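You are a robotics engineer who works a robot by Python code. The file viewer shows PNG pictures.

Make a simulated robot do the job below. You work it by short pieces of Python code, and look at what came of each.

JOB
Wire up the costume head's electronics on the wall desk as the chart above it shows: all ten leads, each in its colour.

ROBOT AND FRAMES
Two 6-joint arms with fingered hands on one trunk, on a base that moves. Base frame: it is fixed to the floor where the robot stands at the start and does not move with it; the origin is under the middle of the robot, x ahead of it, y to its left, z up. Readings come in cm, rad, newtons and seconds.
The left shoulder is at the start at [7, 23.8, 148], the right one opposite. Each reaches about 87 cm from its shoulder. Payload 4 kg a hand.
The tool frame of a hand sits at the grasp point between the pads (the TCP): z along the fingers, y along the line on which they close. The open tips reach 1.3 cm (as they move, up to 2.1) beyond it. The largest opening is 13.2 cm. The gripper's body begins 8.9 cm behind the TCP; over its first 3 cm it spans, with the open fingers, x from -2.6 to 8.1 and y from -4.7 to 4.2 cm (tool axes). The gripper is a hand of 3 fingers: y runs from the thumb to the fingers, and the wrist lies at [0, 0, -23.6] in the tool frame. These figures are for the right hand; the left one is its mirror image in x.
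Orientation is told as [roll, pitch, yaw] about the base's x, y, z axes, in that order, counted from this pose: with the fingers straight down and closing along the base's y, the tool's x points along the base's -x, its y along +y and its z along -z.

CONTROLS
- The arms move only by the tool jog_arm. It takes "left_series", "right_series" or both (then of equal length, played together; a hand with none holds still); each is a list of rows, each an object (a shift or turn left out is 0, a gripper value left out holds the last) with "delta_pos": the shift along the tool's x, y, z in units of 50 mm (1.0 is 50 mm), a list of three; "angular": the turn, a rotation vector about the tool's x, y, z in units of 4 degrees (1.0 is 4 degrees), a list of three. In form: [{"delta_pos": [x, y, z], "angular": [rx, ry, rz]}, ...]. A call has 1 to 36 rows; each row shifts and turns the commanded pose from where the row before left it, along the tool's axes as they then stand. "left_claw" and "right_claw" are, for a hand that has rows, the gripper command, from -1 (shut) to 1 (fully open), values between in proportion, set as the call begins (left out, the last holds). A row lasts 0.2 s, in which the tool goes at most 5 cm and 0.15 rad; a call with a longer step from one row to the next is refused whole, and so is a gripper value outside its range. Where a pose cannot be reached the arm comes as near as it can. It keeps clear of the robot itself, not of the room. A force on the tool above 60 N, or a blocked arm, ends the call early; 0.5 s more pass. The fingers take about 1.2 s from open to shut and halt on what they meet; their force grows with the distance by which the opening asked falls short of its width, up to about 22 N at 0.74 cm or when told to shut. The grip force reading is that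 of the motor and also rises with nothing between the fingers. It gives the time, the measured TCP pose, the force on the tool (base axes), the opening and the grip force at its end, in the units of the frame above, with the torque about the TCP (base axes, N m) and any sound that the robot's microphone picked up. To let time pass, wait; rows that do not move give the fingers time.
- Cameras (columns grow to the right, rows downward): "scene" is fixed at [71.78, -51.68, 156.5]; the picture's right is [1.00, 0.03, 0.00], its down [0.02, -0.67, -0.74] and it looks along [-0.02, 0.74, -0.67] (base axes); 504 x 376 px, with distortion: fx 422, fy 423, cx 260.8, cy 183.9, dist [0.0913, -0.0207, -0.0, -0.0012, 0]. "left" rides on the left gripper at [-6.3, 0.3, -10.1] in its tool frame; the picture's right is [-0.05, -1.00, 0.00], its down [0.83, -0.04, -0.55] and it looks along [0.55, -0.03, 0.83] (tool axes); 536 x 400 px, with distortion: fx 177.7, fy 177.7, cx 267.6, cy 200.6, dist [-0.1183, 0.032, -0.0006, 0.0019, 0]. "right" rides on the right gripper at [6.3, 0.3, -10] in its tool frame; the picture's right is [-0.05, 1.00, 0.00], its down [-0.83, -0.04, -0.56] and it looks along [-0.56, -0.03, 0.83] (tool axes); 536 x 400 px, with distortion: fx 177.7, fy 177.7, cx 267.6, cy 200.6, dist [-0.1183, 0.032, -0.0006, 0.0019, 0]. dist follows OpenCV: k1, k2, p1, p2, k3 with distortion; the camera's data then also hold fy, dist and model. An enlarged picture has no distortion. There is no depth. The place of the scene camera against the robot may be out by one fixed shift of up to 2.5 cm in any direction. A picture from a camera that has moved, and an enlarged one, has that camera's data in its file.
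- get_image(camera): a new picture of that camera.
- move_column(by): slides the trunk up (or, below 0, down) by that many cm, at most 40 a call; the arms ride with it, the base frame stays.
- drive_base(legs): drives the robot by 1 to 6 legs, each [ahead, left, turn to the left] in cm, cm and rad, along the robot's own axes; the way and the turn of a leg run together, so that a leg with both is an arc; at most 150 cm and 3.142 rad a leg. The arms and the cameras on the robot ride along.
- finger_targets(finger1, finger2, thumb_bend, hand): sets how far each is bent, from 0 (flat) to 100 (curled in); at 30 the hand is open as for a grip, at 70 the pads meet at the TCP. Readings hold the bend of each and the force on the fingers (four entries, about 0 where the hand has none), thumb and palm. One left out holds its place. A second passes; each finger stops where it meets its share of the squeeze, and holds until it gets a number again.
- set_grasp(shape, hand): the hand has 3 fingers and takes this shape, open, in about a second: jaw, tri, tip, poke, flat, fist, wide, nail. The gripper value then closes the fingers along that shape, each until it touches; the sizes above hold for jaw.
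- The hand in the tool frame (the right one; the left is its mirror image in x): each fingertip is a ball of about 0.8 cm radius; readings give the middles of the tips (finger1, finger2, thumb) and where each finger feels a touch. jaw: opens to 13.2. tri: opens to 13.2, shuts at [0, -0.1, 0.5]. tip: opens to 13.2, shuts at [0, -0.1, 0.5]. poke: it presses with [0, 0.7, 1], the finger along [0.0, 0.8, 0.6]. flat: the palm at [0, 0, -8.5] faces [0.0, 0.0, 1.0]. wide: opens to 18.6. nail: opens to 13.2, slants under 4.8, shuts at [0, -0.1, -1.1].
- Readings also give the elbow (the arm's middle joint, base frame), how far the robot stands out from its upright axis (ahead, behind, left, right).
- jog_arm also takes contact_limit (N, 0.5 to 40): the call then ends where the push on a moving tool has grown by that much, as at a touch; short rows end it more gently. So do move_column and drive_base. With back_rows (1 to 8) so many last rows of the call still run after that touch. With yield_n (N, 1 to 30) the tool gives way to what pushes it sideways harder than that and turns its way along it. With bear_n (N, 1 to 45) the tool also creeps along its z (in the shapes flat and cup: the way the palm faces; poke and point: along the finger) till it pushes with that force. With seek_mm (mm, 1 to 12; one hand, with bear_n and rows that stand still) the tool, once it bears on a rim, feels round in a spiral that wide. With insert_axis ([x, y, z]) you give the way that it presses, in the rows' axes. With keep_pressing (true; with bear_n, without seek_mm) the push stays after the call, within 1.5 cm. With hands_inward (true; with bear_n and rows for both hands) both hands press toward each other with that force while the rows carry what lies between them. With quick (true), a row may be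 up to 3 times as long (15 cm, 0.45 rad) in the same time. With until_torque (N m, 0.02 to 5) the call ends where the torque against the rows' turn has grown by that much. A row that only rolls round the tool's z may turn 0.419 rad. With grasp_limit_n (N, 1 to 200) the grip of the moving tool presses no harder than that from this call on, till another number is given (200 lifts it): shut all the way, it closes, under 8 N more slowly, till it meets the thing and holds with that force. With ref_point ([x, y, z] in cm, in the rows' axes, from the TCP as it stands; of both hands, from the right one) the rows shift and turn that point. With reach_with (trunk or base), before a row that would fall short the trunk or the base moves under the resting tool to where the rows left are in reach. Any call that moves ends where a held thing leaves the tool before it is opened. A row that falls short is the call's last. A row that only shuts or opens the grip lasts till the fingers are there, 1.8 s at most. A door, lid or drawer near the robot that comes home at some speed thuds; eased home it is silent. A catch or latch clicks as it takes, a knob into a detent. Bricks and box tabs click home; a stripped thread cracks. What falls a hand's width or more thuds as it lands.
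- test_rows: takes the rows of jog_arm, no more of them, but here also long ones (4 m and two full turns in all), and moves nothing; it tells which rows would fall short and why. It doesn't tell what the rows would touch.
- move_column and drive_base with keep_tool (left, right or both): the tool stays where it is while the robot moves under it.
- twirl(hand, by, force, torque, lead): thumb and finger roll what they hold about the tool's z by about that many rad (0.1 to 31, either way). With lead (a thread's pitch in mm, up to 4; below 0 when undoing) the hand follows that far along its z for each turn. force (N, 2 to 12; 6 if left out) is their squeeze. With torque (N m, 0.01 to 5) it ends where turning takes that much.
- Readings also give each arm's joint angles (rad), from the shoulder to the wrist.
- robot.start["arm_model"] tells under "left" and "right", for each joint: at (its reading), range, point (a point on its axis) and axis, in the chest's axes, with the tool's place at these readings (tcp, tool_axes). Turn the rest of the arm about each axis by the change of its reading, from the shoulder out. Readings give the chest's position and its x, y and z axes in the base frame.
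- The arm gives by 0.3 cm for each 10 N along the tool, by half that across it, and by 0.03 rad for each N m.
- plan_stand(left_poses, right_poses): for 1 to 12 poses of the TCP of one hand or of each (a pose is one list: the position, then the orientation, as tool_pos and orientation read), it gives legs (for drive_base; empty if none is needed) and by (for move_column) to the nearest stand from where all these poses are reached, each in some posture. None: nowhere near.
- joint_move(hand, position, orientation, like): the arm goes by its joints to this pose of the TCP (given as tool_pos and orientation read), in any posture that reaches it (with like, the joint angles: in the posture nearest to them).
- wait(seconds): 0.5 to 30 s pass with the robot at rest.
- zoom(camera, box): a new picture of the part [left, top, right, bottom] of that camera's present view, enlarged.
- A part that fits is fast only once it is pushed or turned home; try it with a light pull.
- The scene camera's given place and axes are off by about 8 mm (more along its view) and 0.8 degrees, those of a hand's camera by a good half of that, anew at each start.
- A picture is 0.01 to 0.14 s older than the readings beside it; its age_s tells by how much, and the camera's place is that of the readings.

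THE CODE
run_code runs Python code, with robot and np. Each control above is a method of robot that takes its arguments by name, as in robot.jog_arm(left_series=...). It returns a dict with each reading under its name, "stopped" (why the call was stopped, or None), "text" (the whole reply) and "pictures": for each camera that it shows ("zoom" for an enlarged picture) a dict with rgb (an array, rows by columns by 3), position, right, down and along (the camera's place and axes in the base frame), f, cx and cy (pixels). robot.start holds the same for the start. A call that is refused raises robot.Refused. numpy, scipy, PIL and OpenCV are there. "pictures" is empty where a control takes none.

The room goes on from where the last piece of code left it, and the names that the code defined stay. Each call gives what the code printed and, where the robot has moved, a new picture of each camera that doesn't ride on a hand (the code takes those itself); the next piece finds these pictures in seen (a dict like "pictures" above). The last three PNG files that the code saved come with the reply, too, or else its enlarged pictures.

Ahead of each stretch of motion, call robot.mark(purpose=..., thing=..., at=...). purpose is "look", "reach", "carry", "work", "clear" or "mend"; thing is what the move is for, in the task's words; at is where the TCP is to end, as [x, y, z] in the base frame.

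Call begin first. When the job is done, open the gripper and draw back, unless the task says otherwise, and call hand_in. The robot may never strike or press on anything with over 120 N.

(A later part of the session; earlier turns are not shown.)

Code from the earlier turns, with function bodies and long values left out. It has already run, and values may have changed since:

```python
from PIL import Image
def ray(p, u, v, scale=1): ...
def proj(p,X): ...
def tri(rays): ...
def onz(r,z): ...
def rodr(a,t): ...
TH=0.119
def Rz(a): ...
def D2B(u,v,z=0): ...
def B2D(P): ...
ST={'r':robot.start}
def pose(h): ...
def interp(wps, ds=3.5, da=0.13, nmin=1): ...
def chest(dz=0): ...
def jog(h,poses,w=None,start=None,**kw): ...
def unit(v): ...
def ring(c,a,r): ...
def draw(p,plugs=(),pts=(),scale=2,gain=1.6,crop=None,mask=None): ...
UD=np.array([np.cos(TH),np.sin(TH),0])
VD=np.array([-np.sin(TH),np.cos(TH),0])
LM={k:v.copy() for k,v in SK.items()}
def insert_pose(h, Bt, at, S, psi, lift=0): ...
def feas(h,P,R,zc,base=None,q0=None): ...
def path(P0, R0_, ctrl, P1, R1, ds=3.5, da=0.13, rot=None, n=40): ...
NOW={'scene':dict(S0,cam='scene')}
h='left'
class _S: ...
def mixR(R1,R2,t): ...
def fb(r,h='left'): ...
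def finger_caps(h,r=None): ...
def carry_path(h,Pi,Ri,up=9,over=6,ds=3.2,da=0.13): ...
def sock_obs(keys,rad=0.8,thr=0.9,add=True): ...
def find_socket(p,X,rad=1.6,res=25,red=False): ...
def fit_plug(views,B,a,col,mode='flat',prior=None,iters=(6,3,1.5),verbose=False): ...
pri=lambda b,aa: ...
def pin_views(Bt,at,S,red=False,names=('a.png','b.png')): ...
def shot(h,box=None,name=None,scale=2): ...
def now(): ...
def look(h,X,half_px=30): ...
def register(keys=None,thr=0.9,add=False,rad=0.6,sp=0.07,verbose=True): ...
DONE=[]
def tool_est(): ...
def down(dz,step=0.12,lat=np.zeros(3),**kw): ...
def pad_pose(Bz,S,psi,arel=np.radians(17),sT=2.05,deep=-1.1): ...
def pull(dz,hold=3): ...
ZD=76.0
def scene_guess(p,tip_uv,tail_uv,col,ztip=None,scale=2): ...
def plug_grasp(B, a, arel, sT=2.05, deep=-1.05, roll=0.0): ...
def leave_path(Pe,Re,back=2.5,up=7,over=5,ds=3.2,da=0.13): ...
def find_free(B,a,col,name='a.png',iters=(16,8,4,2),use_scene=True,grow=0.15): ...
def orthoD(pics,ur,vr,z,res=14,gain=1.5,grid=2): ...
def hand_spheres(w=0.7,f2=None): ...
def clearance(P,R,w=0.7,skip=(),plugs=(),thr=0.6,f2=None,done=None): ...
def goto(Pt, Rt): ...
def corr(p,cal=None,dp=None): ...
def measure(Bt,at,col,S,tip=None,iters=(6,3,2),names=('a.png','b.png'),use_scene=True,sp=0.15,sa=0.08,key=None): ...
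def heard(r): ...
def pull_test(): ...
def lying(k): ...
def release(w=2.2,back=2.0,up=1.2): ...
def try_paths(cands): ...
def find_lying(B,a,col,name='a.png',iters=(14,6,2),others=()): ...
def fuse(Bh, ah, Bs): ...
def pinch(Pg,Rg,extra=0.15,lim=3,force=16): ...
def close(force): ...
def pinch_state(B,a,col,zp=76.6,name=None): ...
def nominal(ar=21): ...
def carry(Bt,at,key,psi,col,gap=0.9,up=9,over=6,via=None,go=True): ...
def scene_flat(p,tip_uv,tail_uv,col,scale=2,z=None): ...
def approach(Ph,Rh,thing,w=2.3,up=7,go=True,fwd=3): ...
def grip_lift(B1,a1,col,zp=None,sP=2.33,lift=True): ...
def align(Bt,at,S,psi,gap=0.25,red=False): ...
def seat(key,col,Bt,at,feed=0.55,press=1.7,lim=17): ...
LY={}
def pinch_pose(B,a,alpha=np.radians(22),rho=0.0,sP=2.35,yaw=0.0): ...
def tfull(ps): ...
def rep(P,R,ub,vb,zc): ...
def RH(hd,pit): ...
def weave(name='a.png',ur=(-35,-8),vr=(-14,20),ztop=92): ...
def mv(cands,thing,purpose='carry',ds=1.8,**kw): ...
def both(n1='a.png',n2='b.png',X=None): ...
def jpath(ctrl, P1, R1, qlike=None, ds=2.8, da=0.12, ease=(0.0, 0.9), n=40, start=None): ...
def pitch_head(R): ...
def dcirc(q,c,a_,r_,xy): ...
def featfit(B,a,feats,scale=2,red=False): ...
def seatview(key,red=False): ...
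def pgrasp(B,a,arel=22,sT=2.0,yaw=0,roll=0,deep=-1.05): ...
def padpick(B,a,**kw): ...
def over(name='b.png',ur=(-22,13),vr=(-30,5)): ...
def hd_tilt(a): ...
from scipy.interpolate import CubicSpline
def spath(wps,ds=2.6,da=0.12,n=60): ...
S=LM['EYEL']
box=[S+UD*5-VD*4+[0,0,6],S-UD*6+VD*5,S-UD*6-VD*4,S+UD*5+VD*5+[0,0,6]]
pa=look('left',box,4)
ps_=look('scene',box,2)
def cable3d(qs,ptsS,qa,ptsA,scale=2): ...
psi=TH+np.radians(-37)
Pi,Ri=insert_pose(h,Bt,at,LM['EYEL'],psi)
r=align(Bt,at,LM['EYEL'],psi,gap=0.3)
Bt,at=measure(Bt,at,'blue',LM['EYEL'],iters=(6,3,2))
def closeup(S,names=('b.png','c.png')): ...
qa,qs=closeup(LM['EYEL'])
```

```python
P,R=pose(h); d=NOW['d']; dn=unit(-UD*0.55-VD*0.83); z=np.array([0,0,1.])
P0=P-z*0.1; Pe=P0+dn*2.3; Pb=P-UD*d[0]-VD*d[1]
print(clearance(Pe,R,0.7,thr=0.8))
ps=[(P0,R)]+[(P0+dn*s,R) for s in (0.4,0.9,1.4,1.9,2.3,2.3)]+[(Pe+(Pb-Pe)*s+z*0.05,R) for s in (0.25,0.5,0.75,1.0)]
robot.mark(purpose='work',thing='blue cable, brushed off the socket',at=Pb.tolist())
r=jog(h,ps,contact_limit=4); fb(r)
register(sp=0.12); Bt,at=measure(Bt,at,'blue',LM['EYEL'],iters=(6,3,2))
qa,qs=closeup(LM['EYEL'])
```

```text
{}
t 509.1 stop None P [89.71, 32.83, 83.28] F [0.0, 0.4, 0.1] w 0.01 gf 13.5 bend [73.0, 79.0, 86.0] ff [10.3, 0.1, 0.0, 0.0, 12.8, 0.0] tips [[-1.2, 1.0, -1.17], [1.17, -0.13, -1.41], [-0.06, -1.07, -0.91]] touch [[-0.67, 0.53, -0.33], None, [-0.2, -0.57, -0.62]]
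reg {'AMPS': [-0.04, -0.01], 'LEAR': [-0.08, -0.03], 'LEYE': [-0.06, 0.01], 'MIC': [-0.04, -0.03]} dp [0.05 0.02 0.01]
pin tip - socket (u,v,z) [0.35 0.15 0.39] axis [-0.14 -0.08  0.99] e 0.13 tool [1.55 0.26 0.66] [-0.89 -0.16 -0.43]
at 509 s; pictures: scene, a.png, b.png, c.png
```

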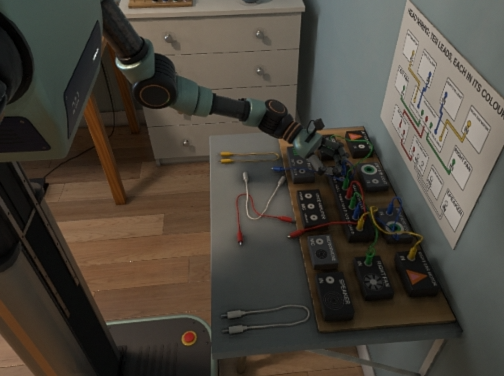

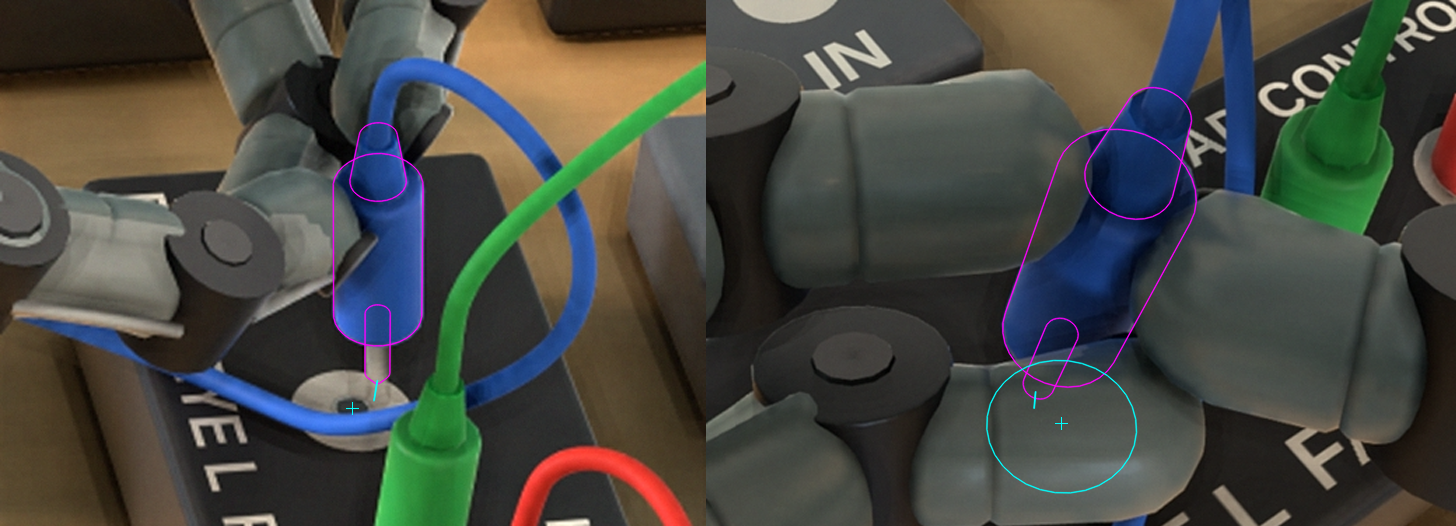

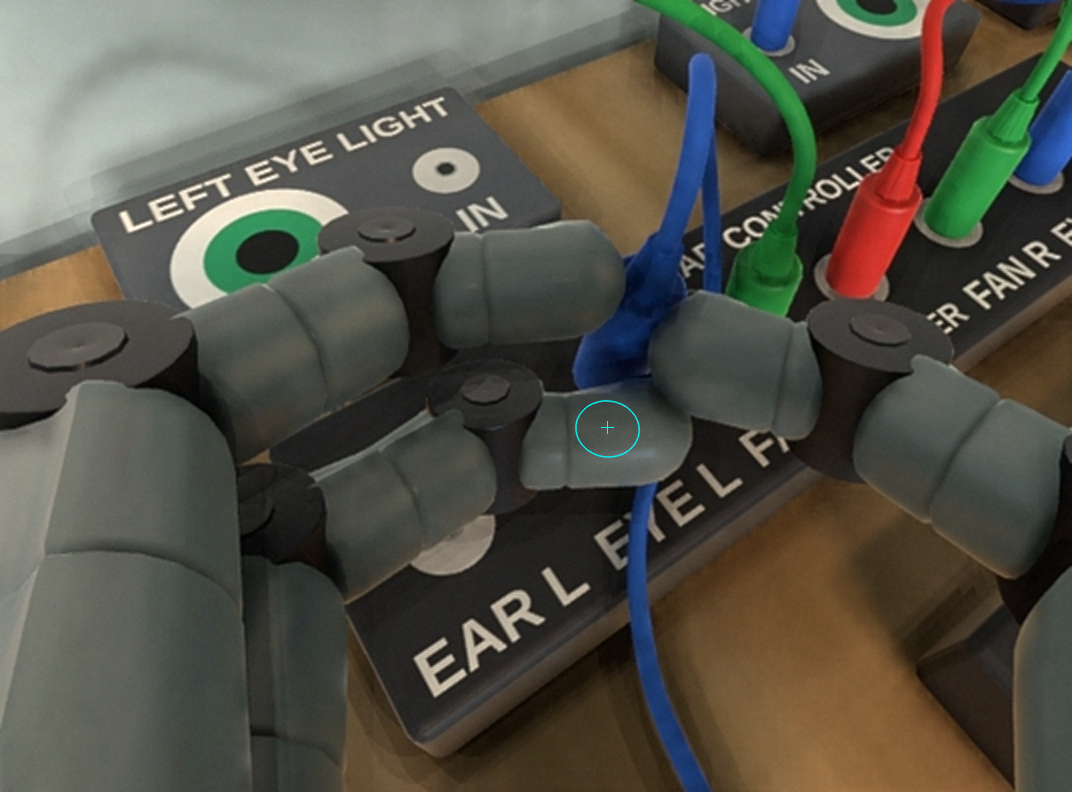

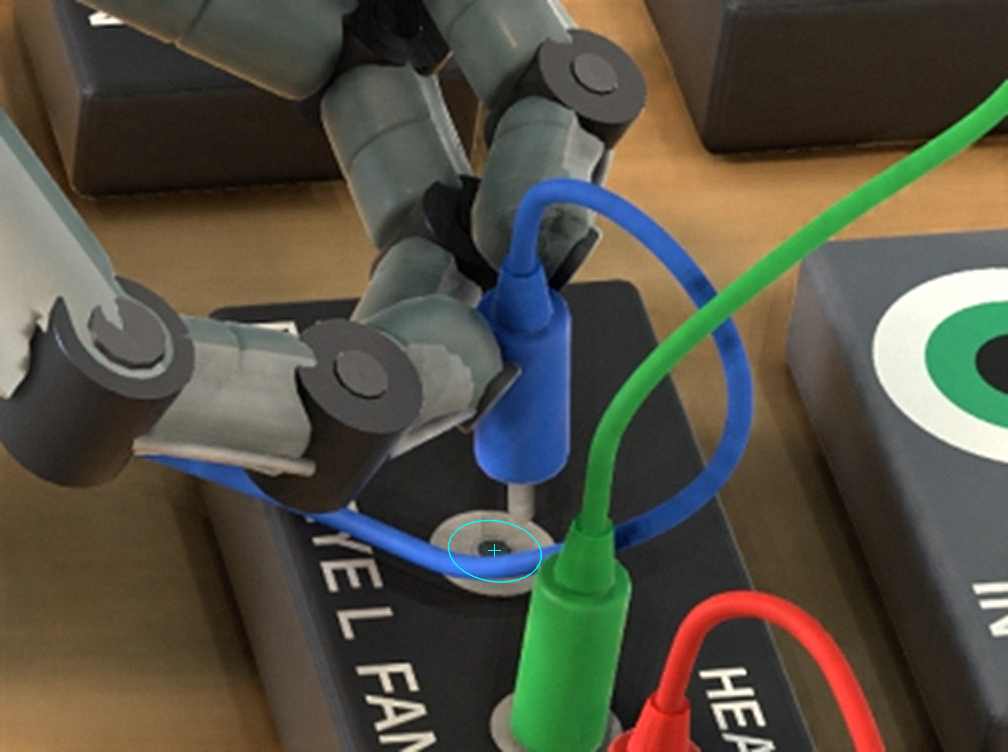

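```python
print(clearance(*insert_pose(h,Bt,at,LM['EYEL'],psi),0.7))
r=align(Bt,at,LM['EYEL'],psi,gap=0.22); fb(r)
register(sp=0.12); Bt,at=measure(Bt,at,'blue',LM['EYEL'],iters=(6,3,2))
qa,qs=closeup(LM['EYEL'])
```

```text
{'ctl': -0.21}
t 510.3 stop None P [89.84, 32.95, 83.15] F [0.9, -0.5, -0.9] w 0.01 gf 13.7 bend [73.0, 79.0, 86.0] ff [11.4, 0.1, 0.1, 0.1, 14.1, 0.0] tips [[-1.19, 1.1, -1.14], [1.17, -0.13, -1.41], [-0.07, -1.03, -1.01]] touch [[-0.66, 0.46, -0.39], None, [-0.25, -0.61, -0.46]]
reg {'LEYE': [0.0, 0.05], 'MIC': [0.01, 0.01]} dp [-0.01 -0.04 -0.  ]
pin tip - socket (u,v,z) [-0.08 -0.02  0.25] axis [0.01 0.02 1.  ] e 0.15 tool [1.58 0.24 0.59] [-0.89 -0.14 -0.43]
at 510 s; pictures: scene, a.png, b.png, c.png
```

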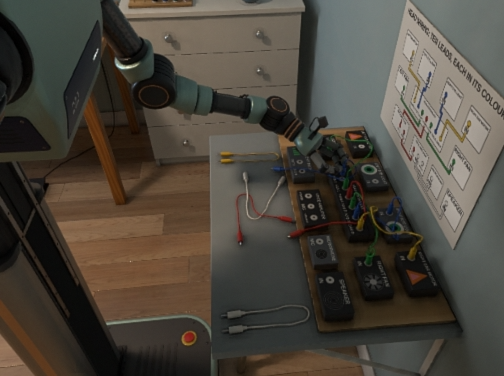

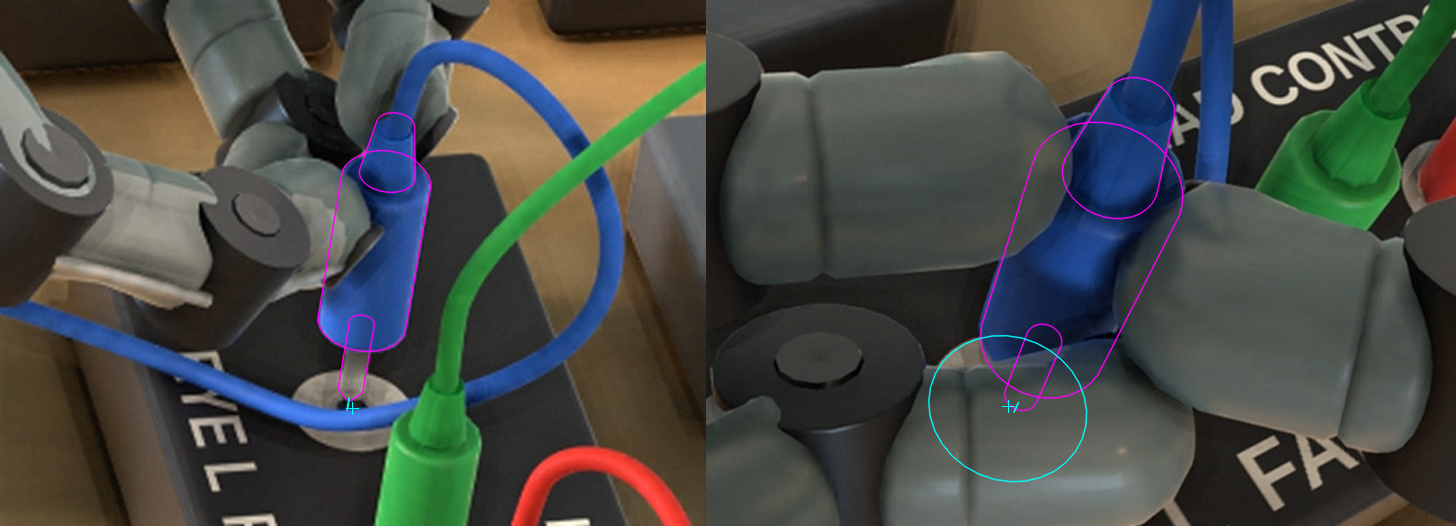

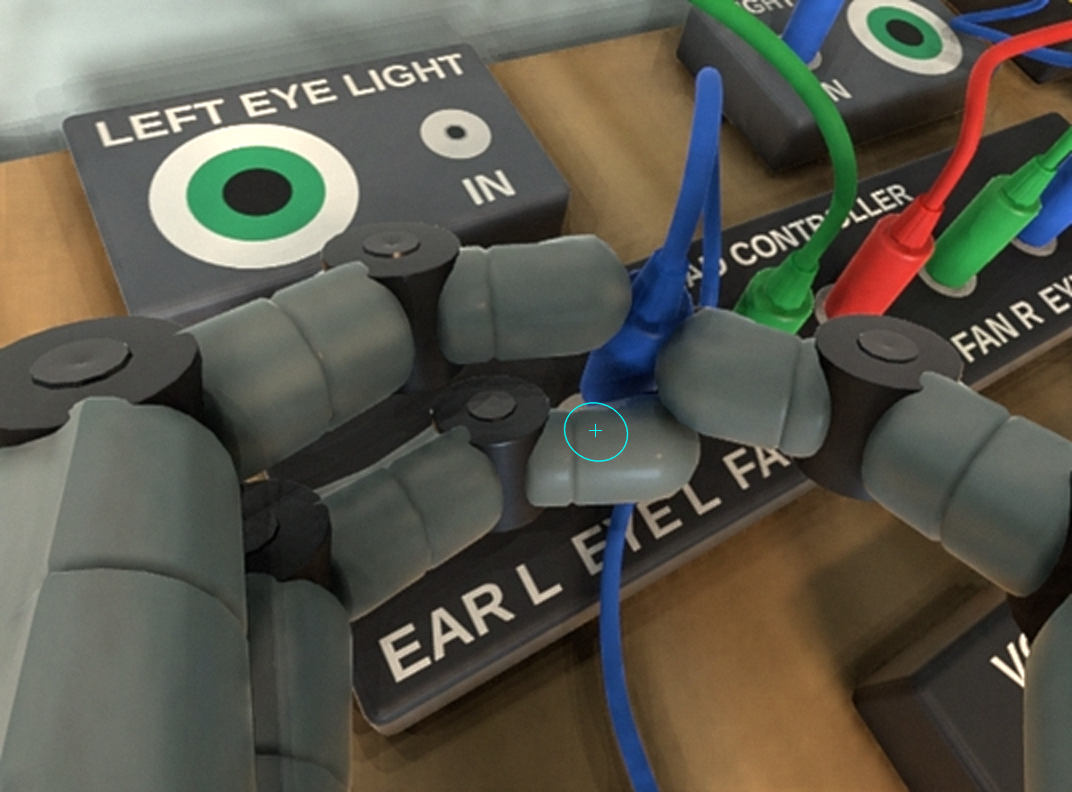

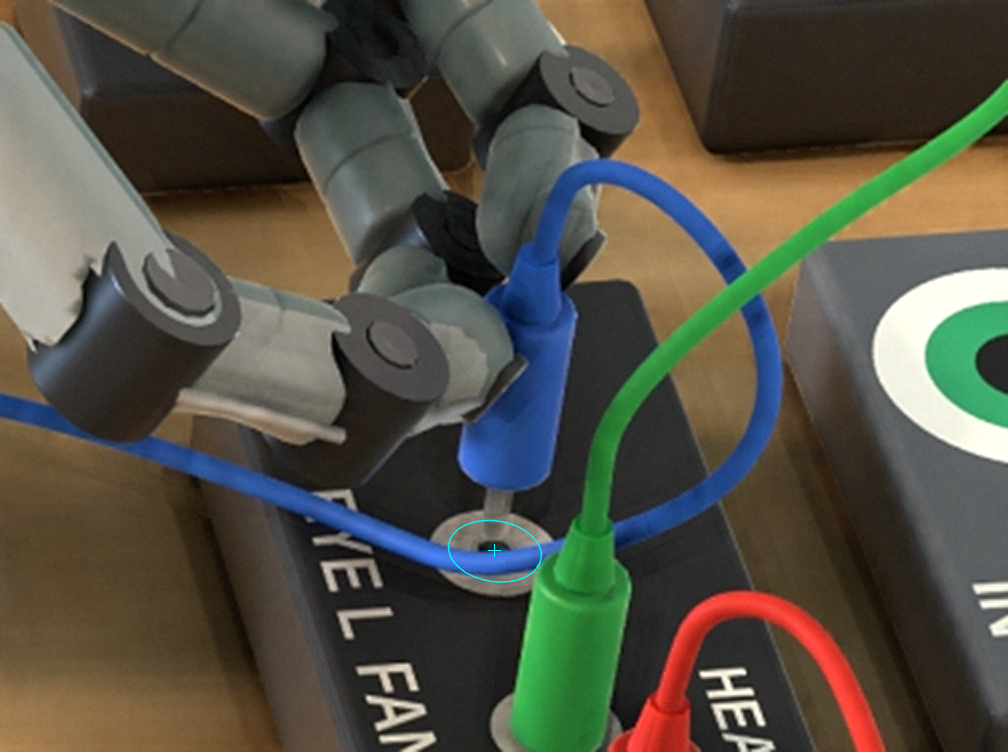

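```python
for ps_ in (-37,-45,-52,-58):
    for nm,at_ in (('now',at),('roll',unit(at+[0,0.1,0]))):
        Bt_=Bt+at*2.3-at_*2.3
        Pi,Ri=insert_pose(h,Bt_,at_,LM['EYEL'],TH+np.radians(ps_)); s=feas(h,Pi,Ri,chest()[0][2],q0=ST['r']['left_joint angles']); print(ps_,nm,clearance(Pi,Ri,0.7,thr=1.5),s[0],'e %.2f'%s[1])
```

```text
-37 now {'ctl': -0.16} [ 0.24  0.24  0.    0.9   1.61 -0.73  0.02] e 0.00
-37 roll {'ctl': 0.16} [ 0.24  0.24  0.    0.9   1.6  -0.73 -0.08] e 0.00
-45 now {'ctl': -0.16} [ 0.35  0.26  0.    0.72  1.64 -0.89 -0.11] e 0.00
-45 roll {'ctl': 0.16} [ 0.35  0.26  0.    0.72  1.63 -0.89 -0.21] e 0.00
-52 now {'ctl': -0.16} [ 0.51  0.28  0.    0.46  1.64 -1.04 -0.27] e 0.00
-52 roll {'ctl': 0.16} [ 0.5   0.28  0.    0.46  1.64 -1.03 -0.37] e 0.00
-58 now {'ctl': -0.16} [ 0.67  0.28  0.    0.19  1.61 -1.12 -0.42] e 0.65
-58 roll {'ctl': 0.16} [ 0.67  0.28  0.    0.19  1.6  -1.12 -0.53] e 0.64
at 510 s; pictures: none, as the robot has not moved
```

```python
psi=TH+np.radians(-51); at_=unit(at+[0,0.06,0]); Bt_=Bt-at*1.4+at_*1.4
r=align(Bt_,at_,LM['EYEL'],psi,gap=0.22); fb(r)
register(sp=0.12); Bt,at=measure(Bt,at,'blue',LM['EYEL'],iters=(6,3,2))
qa,qs=closeup(LM['EYEL'])
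```

```text
t 511.8 stop None P [89.58, 32.73, 82.94] F [-0.4, 0.0, -0.1] w 0.01 gf 13.8 bend [73.0, 79.0, 86.0] ff [11.3, 0.1, 0.1, 0.1, 14.1, 0.0] tips [[-1.19, 1.1, -1.14], [1.17, -0.13, -1.41], [-0.07, -1.03, -1.01]] touch [[-0.68, 0.5, -0.37], None, [-0.4, -0.62, -0.53]]
reg {'AMPS': [0.03, 0.09], 'LEYE': [-0.05, 0.05], 'MIC': [0.01, 0.11]} dp [-0.   -0.02  0.05]
pin tip - socket (u,v,z) [-0.06  0.02  0.31] axis [-0.06 -0.1   0.99] e 0.32 tool [1.39 0.19 0.59] [-0.9 -0.2 -0.4]
at 512 s; pictures: scene, a.png, b.png, c.png
```

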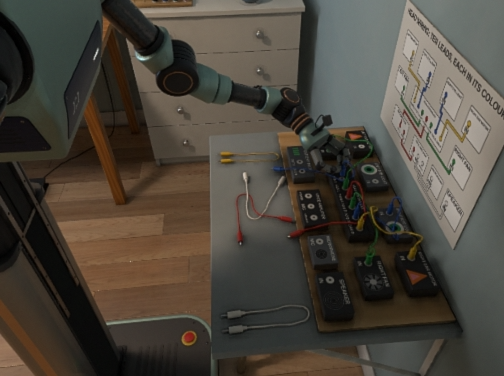

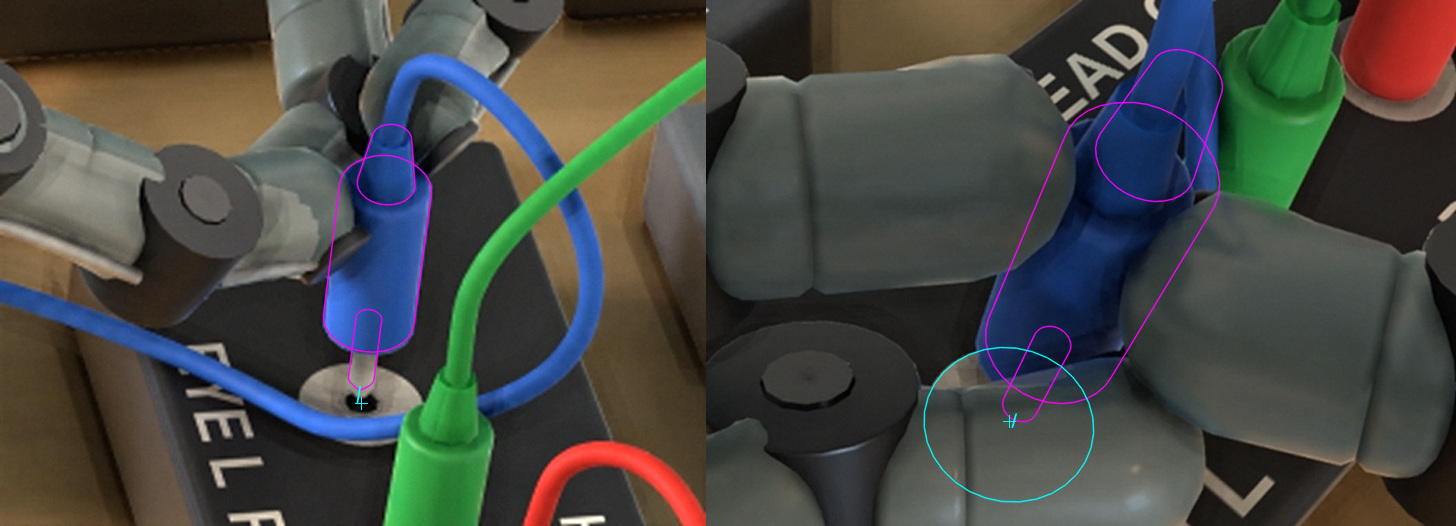

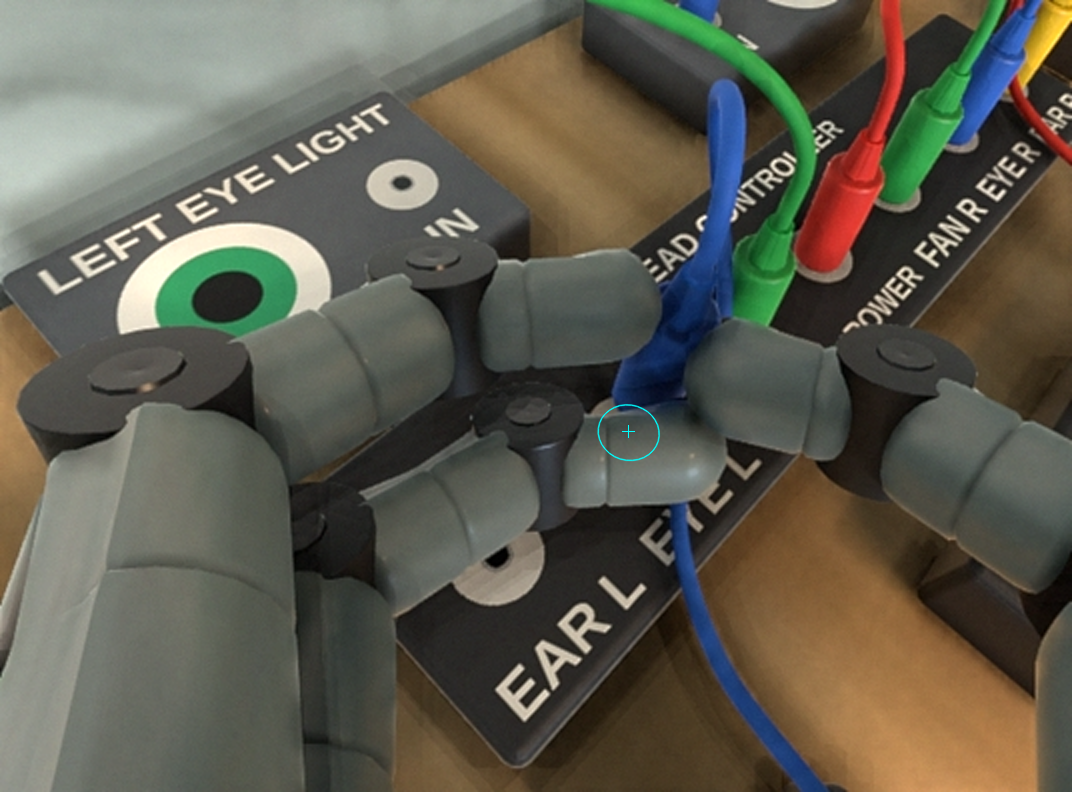

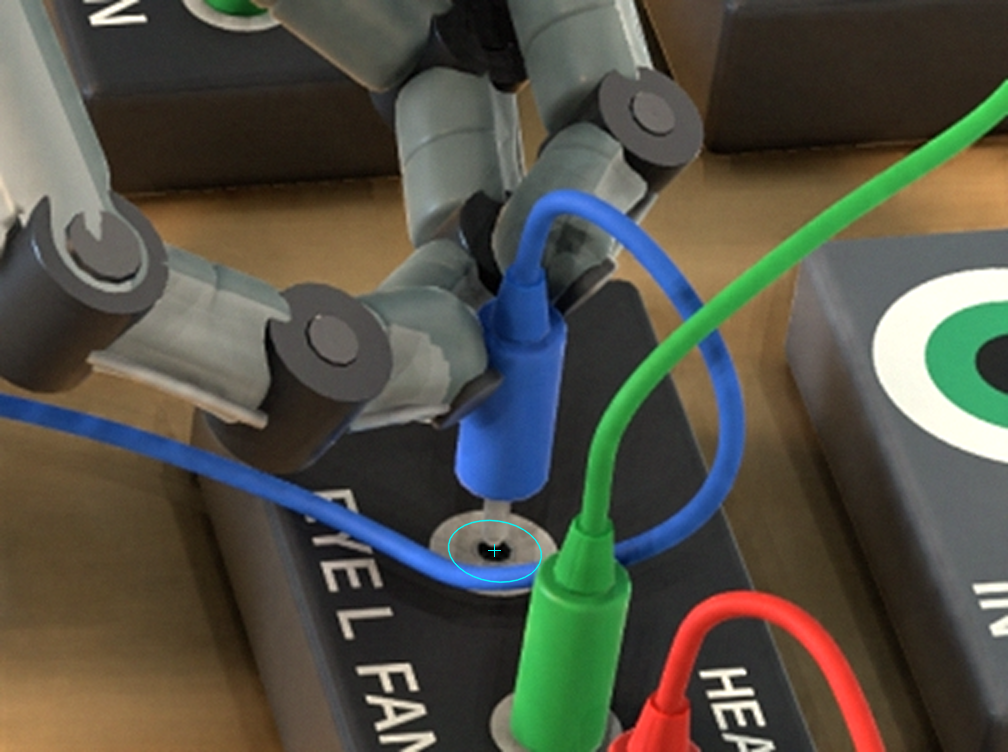

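```python
Bt,at=np.array([1.58,0.24,0.59]),unit(np.array([-0.89,-0.14,-0.43])); P,R=tool_est(); d2=Rz(-TH)@(P+R@(Bt-at*1.4)-LM['EYEL']); print(d2,NOW['d'])
NOW['d']=(d2+NOW['d'])/2
ok=seat('EYEL','blue',Bt,at); print(ok)
if ok: pull_test(); DONE.append('EYEL')
seatview('EYEL')
pz=look('scene',[D2B(-22,13,76),D2B(-22,22,76),D2B(-10,13,80),D2B(-10,22,80)],3); Image.fromarray(draw(corr(pz),gain=2,scale=2)).save('b.png')
```

```text
[-0.12  0.02  0.13] [-0.06  0.02  0.31]
feed: depth 0.32 [-0.7, 0.0, 3.3] False []
t 515.5 stop None P [89.66, 32.9, 80.95] F [-1.7, 1.2, 10.3] w 0.01 gf 22.6 bend [73.0, 80.0, 87.0] ff [17.0, 0.9, 0.1, 0.1, 24.5, 0.0] tips [[-1.21, 1.14, -0.99], [1.23, -0.18, -1.41], [0.04, -1.04, -1.13]] touch [[-0.79, 0.56, -0.42], [1.84, 2.14, -1.28], [-0.15, -0.52, -0.49]]
depth 1.77
False
at 516 s; pictures: scene, a.png, b.png
```

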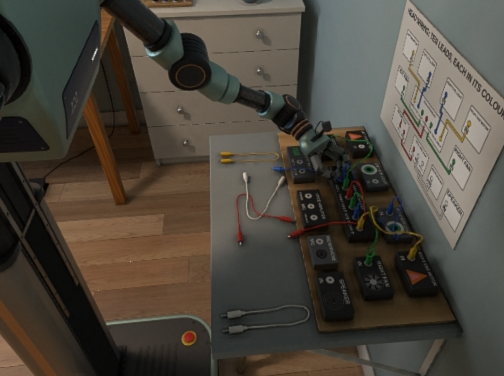

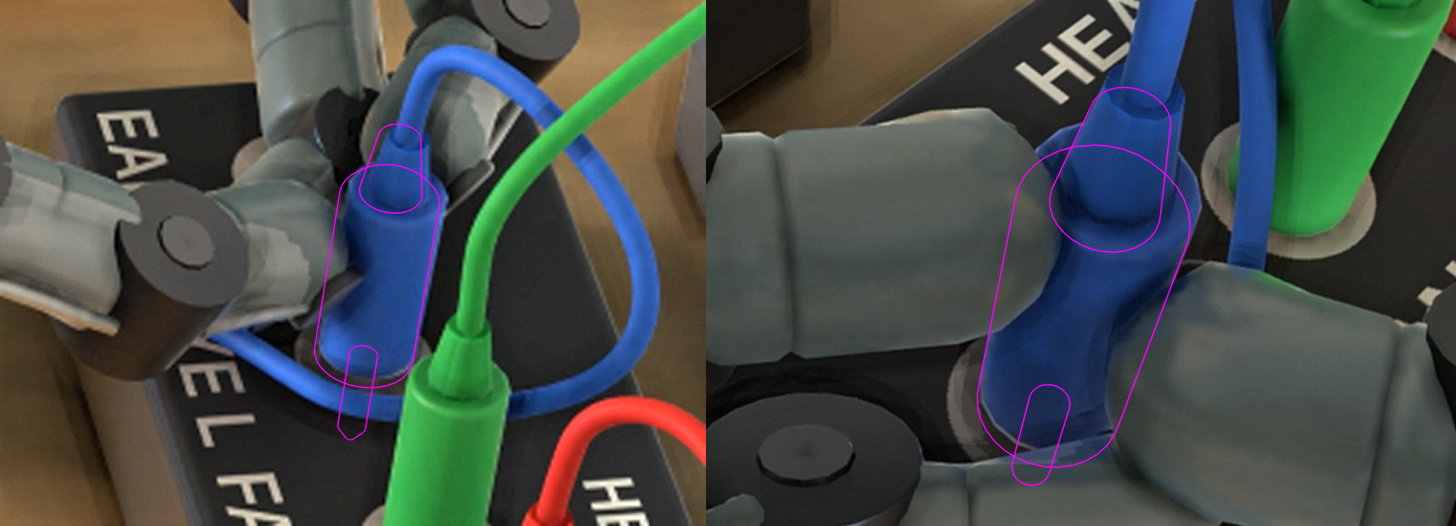

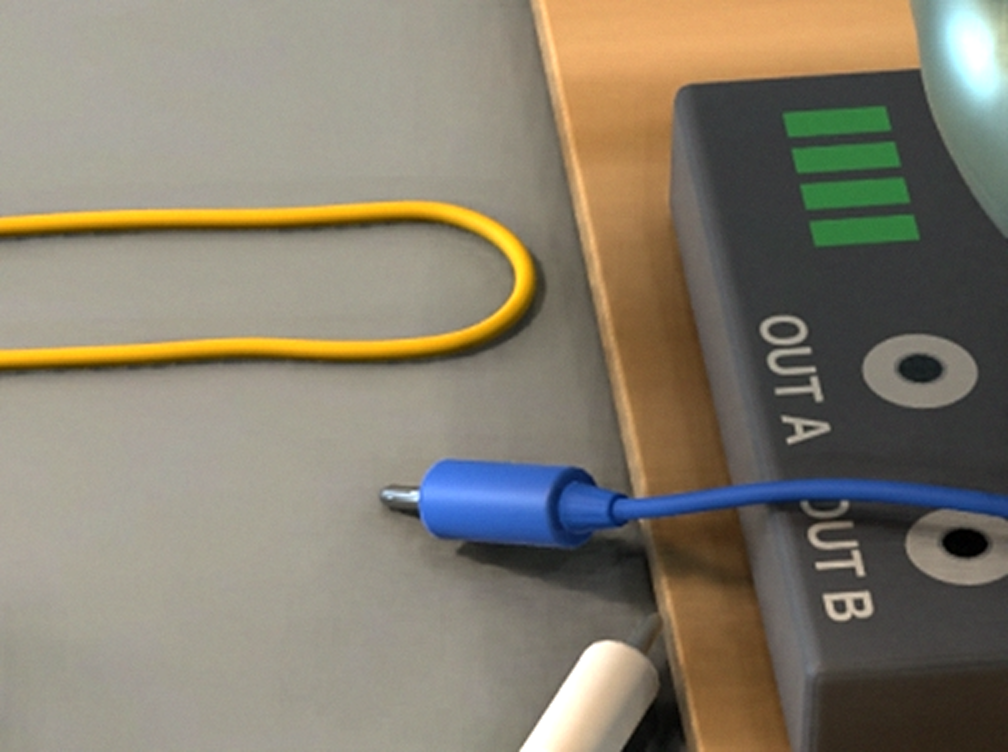

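```python
def press_more(dz=0.35,pitch=7,lim=8):
    P,R=pose(h); c=P+R@[-0.45,0,-0.45]; ax=unit(R[:,1]*[1,1,0]); ps=[]
    for t in (0.33,0.66,1.0):
        Q=rodr(ax,np.radians(pitch)*t); ps.append((c+Q@(P-c),Q@R))
    P1,R1=ps[-1]; print(pitch_head(R),pitch_head(R1)); n=int(np.ceil(dz/0.1)); ps+=[(P1-[0,0,dz*(i+1)/n],R1) for i in range(n)]
    r=jog(h,ps,contact_limit=lim); fb(r); return any('snap' in x for x in heard(r))
ok=press_more(); print(ok)
if ok: pull_test(); DONE.append('EYEL')
seatview('EYEL')
```

```text
(25, -49) (32, -48)
t 517.1 stop None P [89.78, 32.86, 80.73] F [-2.3, 0.1, 13.1] w 0.01 gf 22.4 bend [73.0, 80.0, 87.0] ff [17.8, 0.5, 0.0, 0.1, 25.3, 0.0] tips [[-1.21, 1.14, -0.99], [1.23, -0.18, -1.41], [0.04, -1.04, -1.13]] touch [[-0.84, 0.64, -0.52], [1.86, 2.15, -1.22], [-0.24, -0.61, -0.5]]
  >> ['heard: snap']
True
pull F -5.8 moved 0.20 []
at 519 s; pictures: scene, a.png
```

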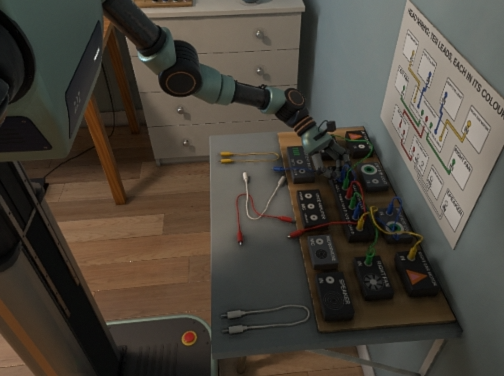

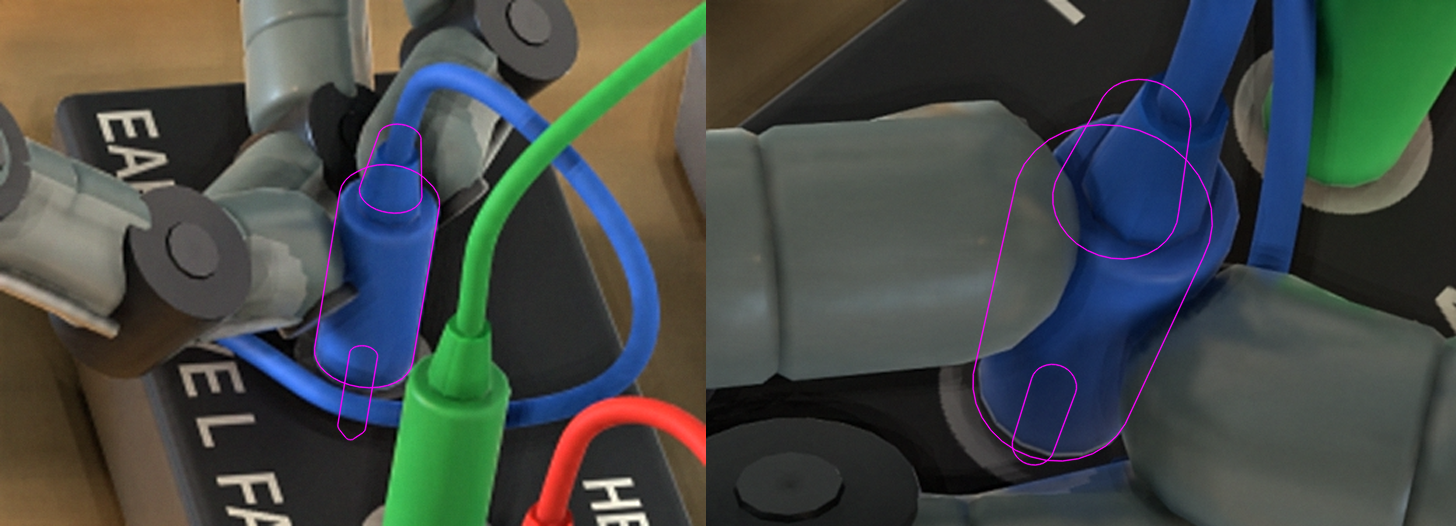

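```python
release(w=2.3,back=2.2,up=1.5)
pz=look('scene',[D2B(-22,8,76),D2B(-22,20,76),D2B(-10,8,80),D2B(-10,20,80)],3); Image.fromarray(draw(corr(pz),gain=2,scale=2)).save('a.png')
```

```text
release None [0.1, 0.0, -0.1] [0.0, 0.0, 0.1, 0.0, 0.1, 0.0] []
at 523 s; pictures: scene, a.png
```

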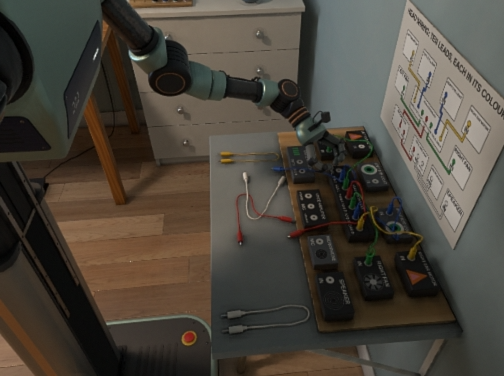

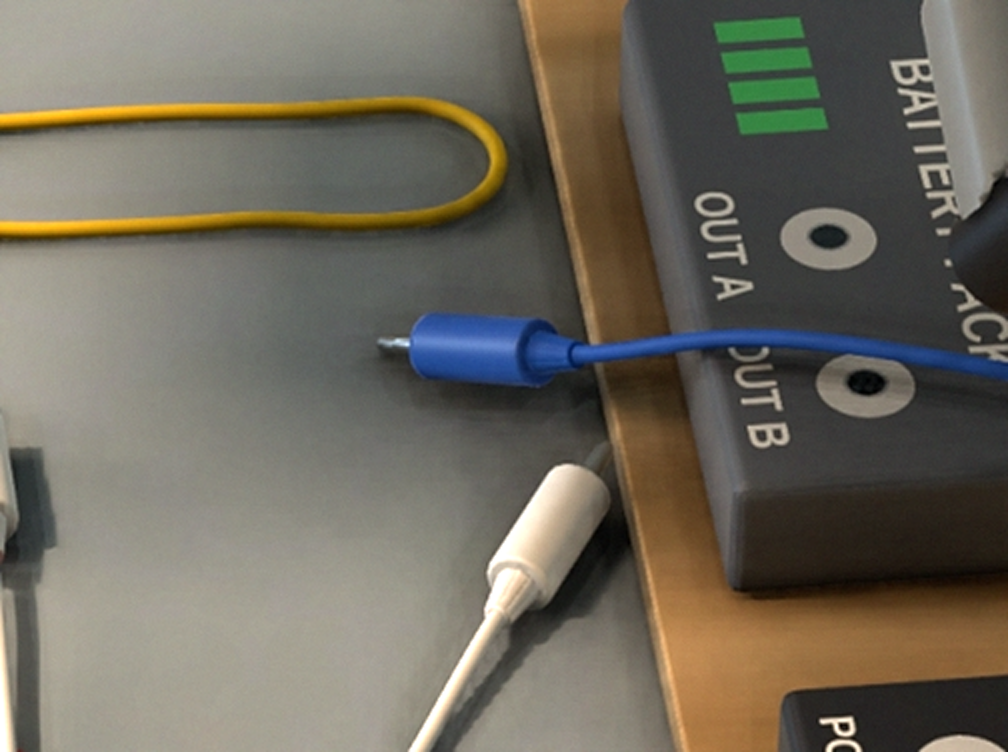

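```python
sols=scene_guess(pz,(377,343),(577,355),'blue',ztip=ZD+0.1)
for B,a in sols: print(B2D(B),hd_tilt(a))
B,a=sols[0]
LY['wf']=scene_flat(pz,(608,443),(495,615),'white')
for yaw in (0,8,16,24):
  for roll in (0,8,-8):
    Pg,Rg=pgrasp(B,a,yaw=yaw,roll=roll); print(yaw,roll,pitch_head(Rg),clearance(Pg,Rg,2.3,thr=1,plugs=[('w',LY['wf'])]),feas(h,Pg,Rg,chest()[0][2])[0][1].round(2))
```

```text
[-16.97  16.58  76.71] (-44.9, 25.6)
[-16.74  18.    75.46] (25.4, -27.2)
scene [-14.88  12.54  76.6 ] heading -120.8 len 5.00 (5.02) e 0.30
0 0 (86, -45) {'bat': -1.56, 'board': 0.29, 'desk': 0.74} 0.22
0 8 (82, -41) {'bat': -1.34, 'board': 0.47, 'desk': 0.63} 0.18
0 -8 (82, -48) {'bat': -1.88, 'board': -0.02, 'desk': 0.54} 0.25
8 0 (86, -37) {'bat': -1.27, 'board': 0.3, 'desk': 0.74} 0.22
8 8 (82, -33) {'bat': -0.99, 'board': 0.51, 'desk': 0.63, 'pw': 0.92} 0.17
8 -8 (82, -40) {'bat': -1.53, 'board': -0.02, 'desk': 0.54} 0.26
16 0 (86, -29) {'bat': -0.83, 'board': 0.3, 'desk': 0.74, 'pw': 0.88} 0.22
16 8 (82, -25) {'bat': -0.58, 'board': 0.51, 'desk': 0.63, 'pw': 0.46} 0.16
16 -8 (82, -32) {'bat': -1.26, 'board': 0.05, 'desk': 0.54} 0.26
24 0 (86, -21) {'bat': -0.36, 'board': 0.3, 'desk': 0.74, 'pw': 0.54} 0.21
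24 8 (82, -17) {'bat': -0.11, 'board': 0.51, 'desk': 0.63, 'pw': -0.01} 0.15
24 -8 (82, -24) {'bat': -0.72, 'board': 0.05, 'desk': 0.54, 'pw': 0.87} 0.26
at 523 s; pictures: none, as the robot has not moved
```

```python
a_t=Rz(TH+np.radians(3))@np.array([np.cos(np.radians(33)),0,np.sin(np.radians(33))])
def pad_at(u,v,z): return pgrasp(D2B(u,v,z)-a_t*2.0,a_t)
Ps,Rs=pad_at(-15.4,14.9,78.35); Pe,_=pad_at(-15.35,18.3,78.2)
print(clearance(Ps,Rs,3.1,thr=1,plugs=[('w',LY['wf']),('b',(B,a))]),clearance(Pe,Rs,3.1,thr=1))
P,R=pose(h); f=unit(R[:,2]*[1,1,0])
ps=try_paths([path(P,R,[P-f*3+[0,0,6],Ps+[0,0,7]+UD],Ps+[0,0,2.5],Rs,ds=3.0,rot=[(0.15,mixR(R,Rs,0.08)),(0.8,mixR(R,Rs,0.85))])])
print([(i,c) for i,c in enumerate([clearance(p_,r_,3.1,thr=0.6) for p_,r_ in ps]) if c])
robot.mark(purpose='reach',thing='blue lead, other plug',at=Pe.tolist())
r=jog(h,ps,w=3.1); fb(r)
B,a=find_free(B,a,'blue',iters=(12,6,3,2))
print(clearance(Ps,Rs,3.1,thr=1,plugs=[('w',LY['wf']),('b',(B,a))]))
```

```text
{'pw': 0.42, 'pb': -0.04} {}
[]
t 525.1 stop None P [73.66, 38.91, 79.71] F [0.0, -0.7, 0.3] w 2.98 gf 0.0 bend [65.0, 65.0, 49.0] ff [0.0, 0.1, 0.1, 0.0, 0.1, 0.0] tips [[-1.15, 2.36, -1.13], [1.22, 2.46, -1.13], [0.04, -2.55, -1.22]] touch None
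plug [-16.93  16.54  76.75] heading -44.8 tilt 25.6 tip z 76.15 e 0.13
{'pw': 0.42, 'pb': -0.06}
at 525 s; pictures: scene, a.png
```

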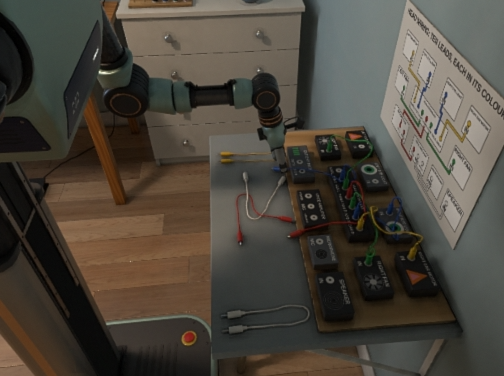

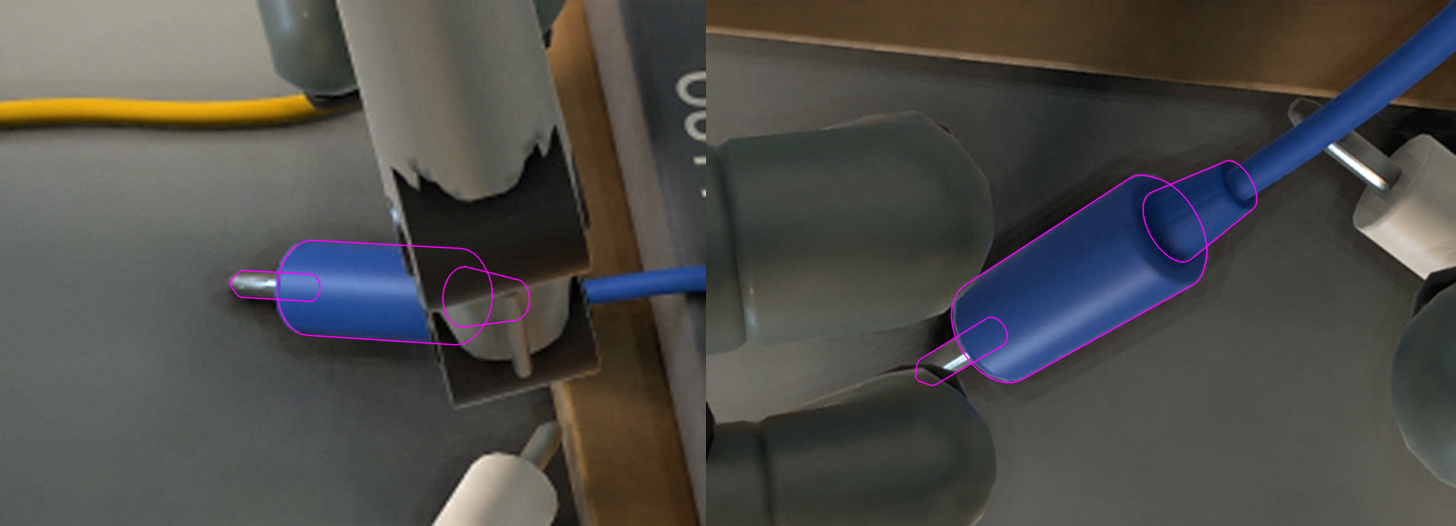

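```python
Ps,Rs=pad_at(-15.4,15.25,78.35); print(clearance(Ps,Rs,3.1,thr=1,plugs=[('w',LY['wf']),('b',(B,a))]))
Pc,Rc=goto(Ps,Rs); Pd,_=goto(Pe,Rs); P,R=pose(h)
ps=interp([(P,R),(Pc+[0,0,1.0],Rc),(Pc+VD*0.15,Rc),(Pd,Rc)],ds=0.45,da=0.06)
r=jog(h,ps,contact_limit=3); fb(r)
a0=Rz(TH+np.radians(-5))@np.array([np.cos(np.radians(30)),0,np.sin(np.radians(30))]); B0=(B-a*1.4)+a0*1.4
B,a=find_free(B0,a0,'blue',iters=(20,12,6,3,2))
```

```text
{'pw': 0.47, 'pb': 0.16}
t 528.0 stop None P [73.54, 42.39, 77.23] F [0.0, 1.3, 0.0] w 2.98 gf 0.0 bend [65.0, 65.0, 49.0] ff [0.0, 0.0, 0.0, 0.0, 0.1, 0.1] tips [[-1.15, 2.36, -1.13], [1.22, 2.46, -1.13], [0.04, -2.55, -1.22]] touch None
plug [-13.83  15.82  79.35] heading 87.1 tilt 30.9 tip z 78.63 e 0.47
at 528 s; pictures: scene, a.png
```

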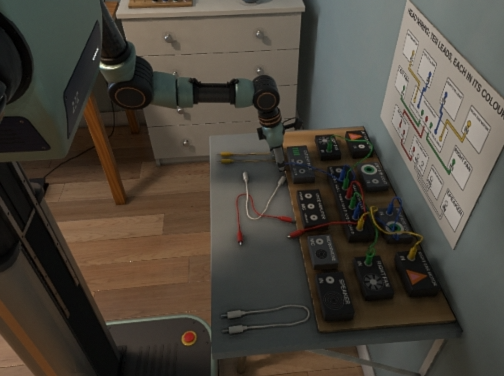

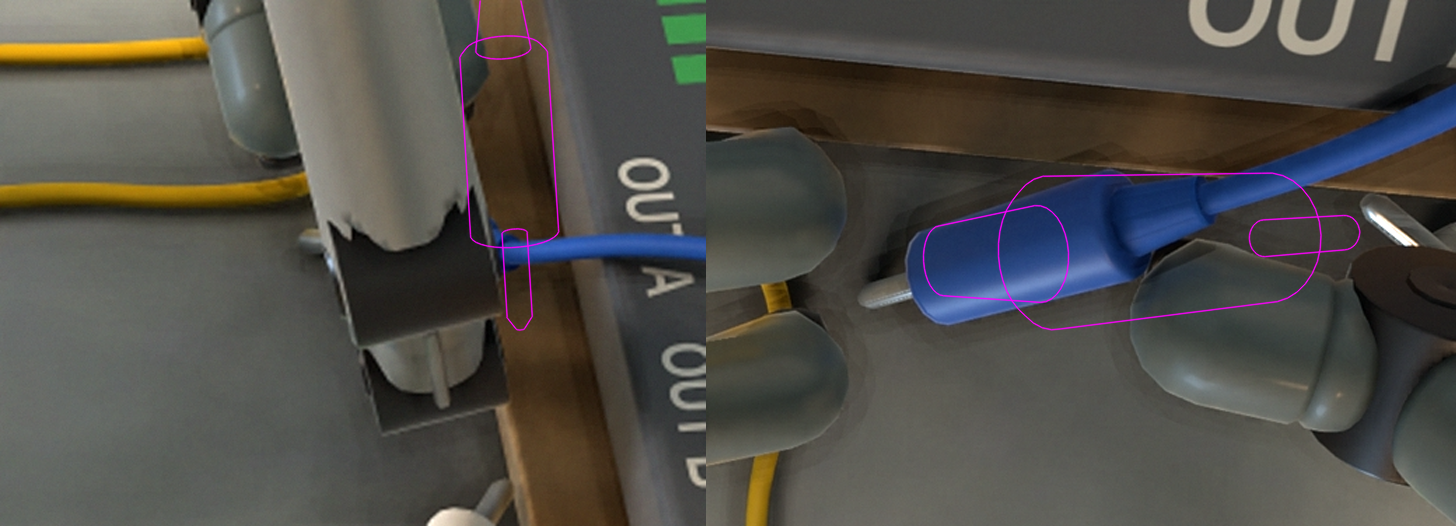

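```python
pts=[B0-a0*1.8,B0+a0*4.2]; pa=look('left',pts,22); ps_=look('scene',pts,8); qa,qs=corr(pa,dp=NOW['dp']),corr(ps_)
T=tri([ray(qa,862-706,300,1.4),ray(qs,298,240,1.4)]); E=tri([ray(qa,1208-706,200,1.4),ray(qs,510,245,1.4)]); print(T,E)
T=T[0] if isinstance(T,tuple) else T; E=E[0] if isinstance(E,tuple) else E
print(B2D(T),B2D(E),np.linalg.norm(E-T)); a=unit(E-T); B=T+a*1.4
B,a=find_free(B,a,'blue',iters=(6,3,2))
Image.fromarray(draw(corr(now(),dp=NOW['dp']),gain=1.5,scale=2)).save('b.png')
```

```text
(array([72.  , 43.72, 76.07]), [0.07, 0.07]) (array([74.93, 40.5 , 78.74]), [0.07, 0.07])
[-16.26  19.8   76.07] [-13.74  16.25  78.74] 5.106272117918784
plug [-15.49  18.76  76.76] heading -55.2 tilt 30.2 tip z 76.05 e 0.09
at 528 s; pictures: a.png, b.png
```

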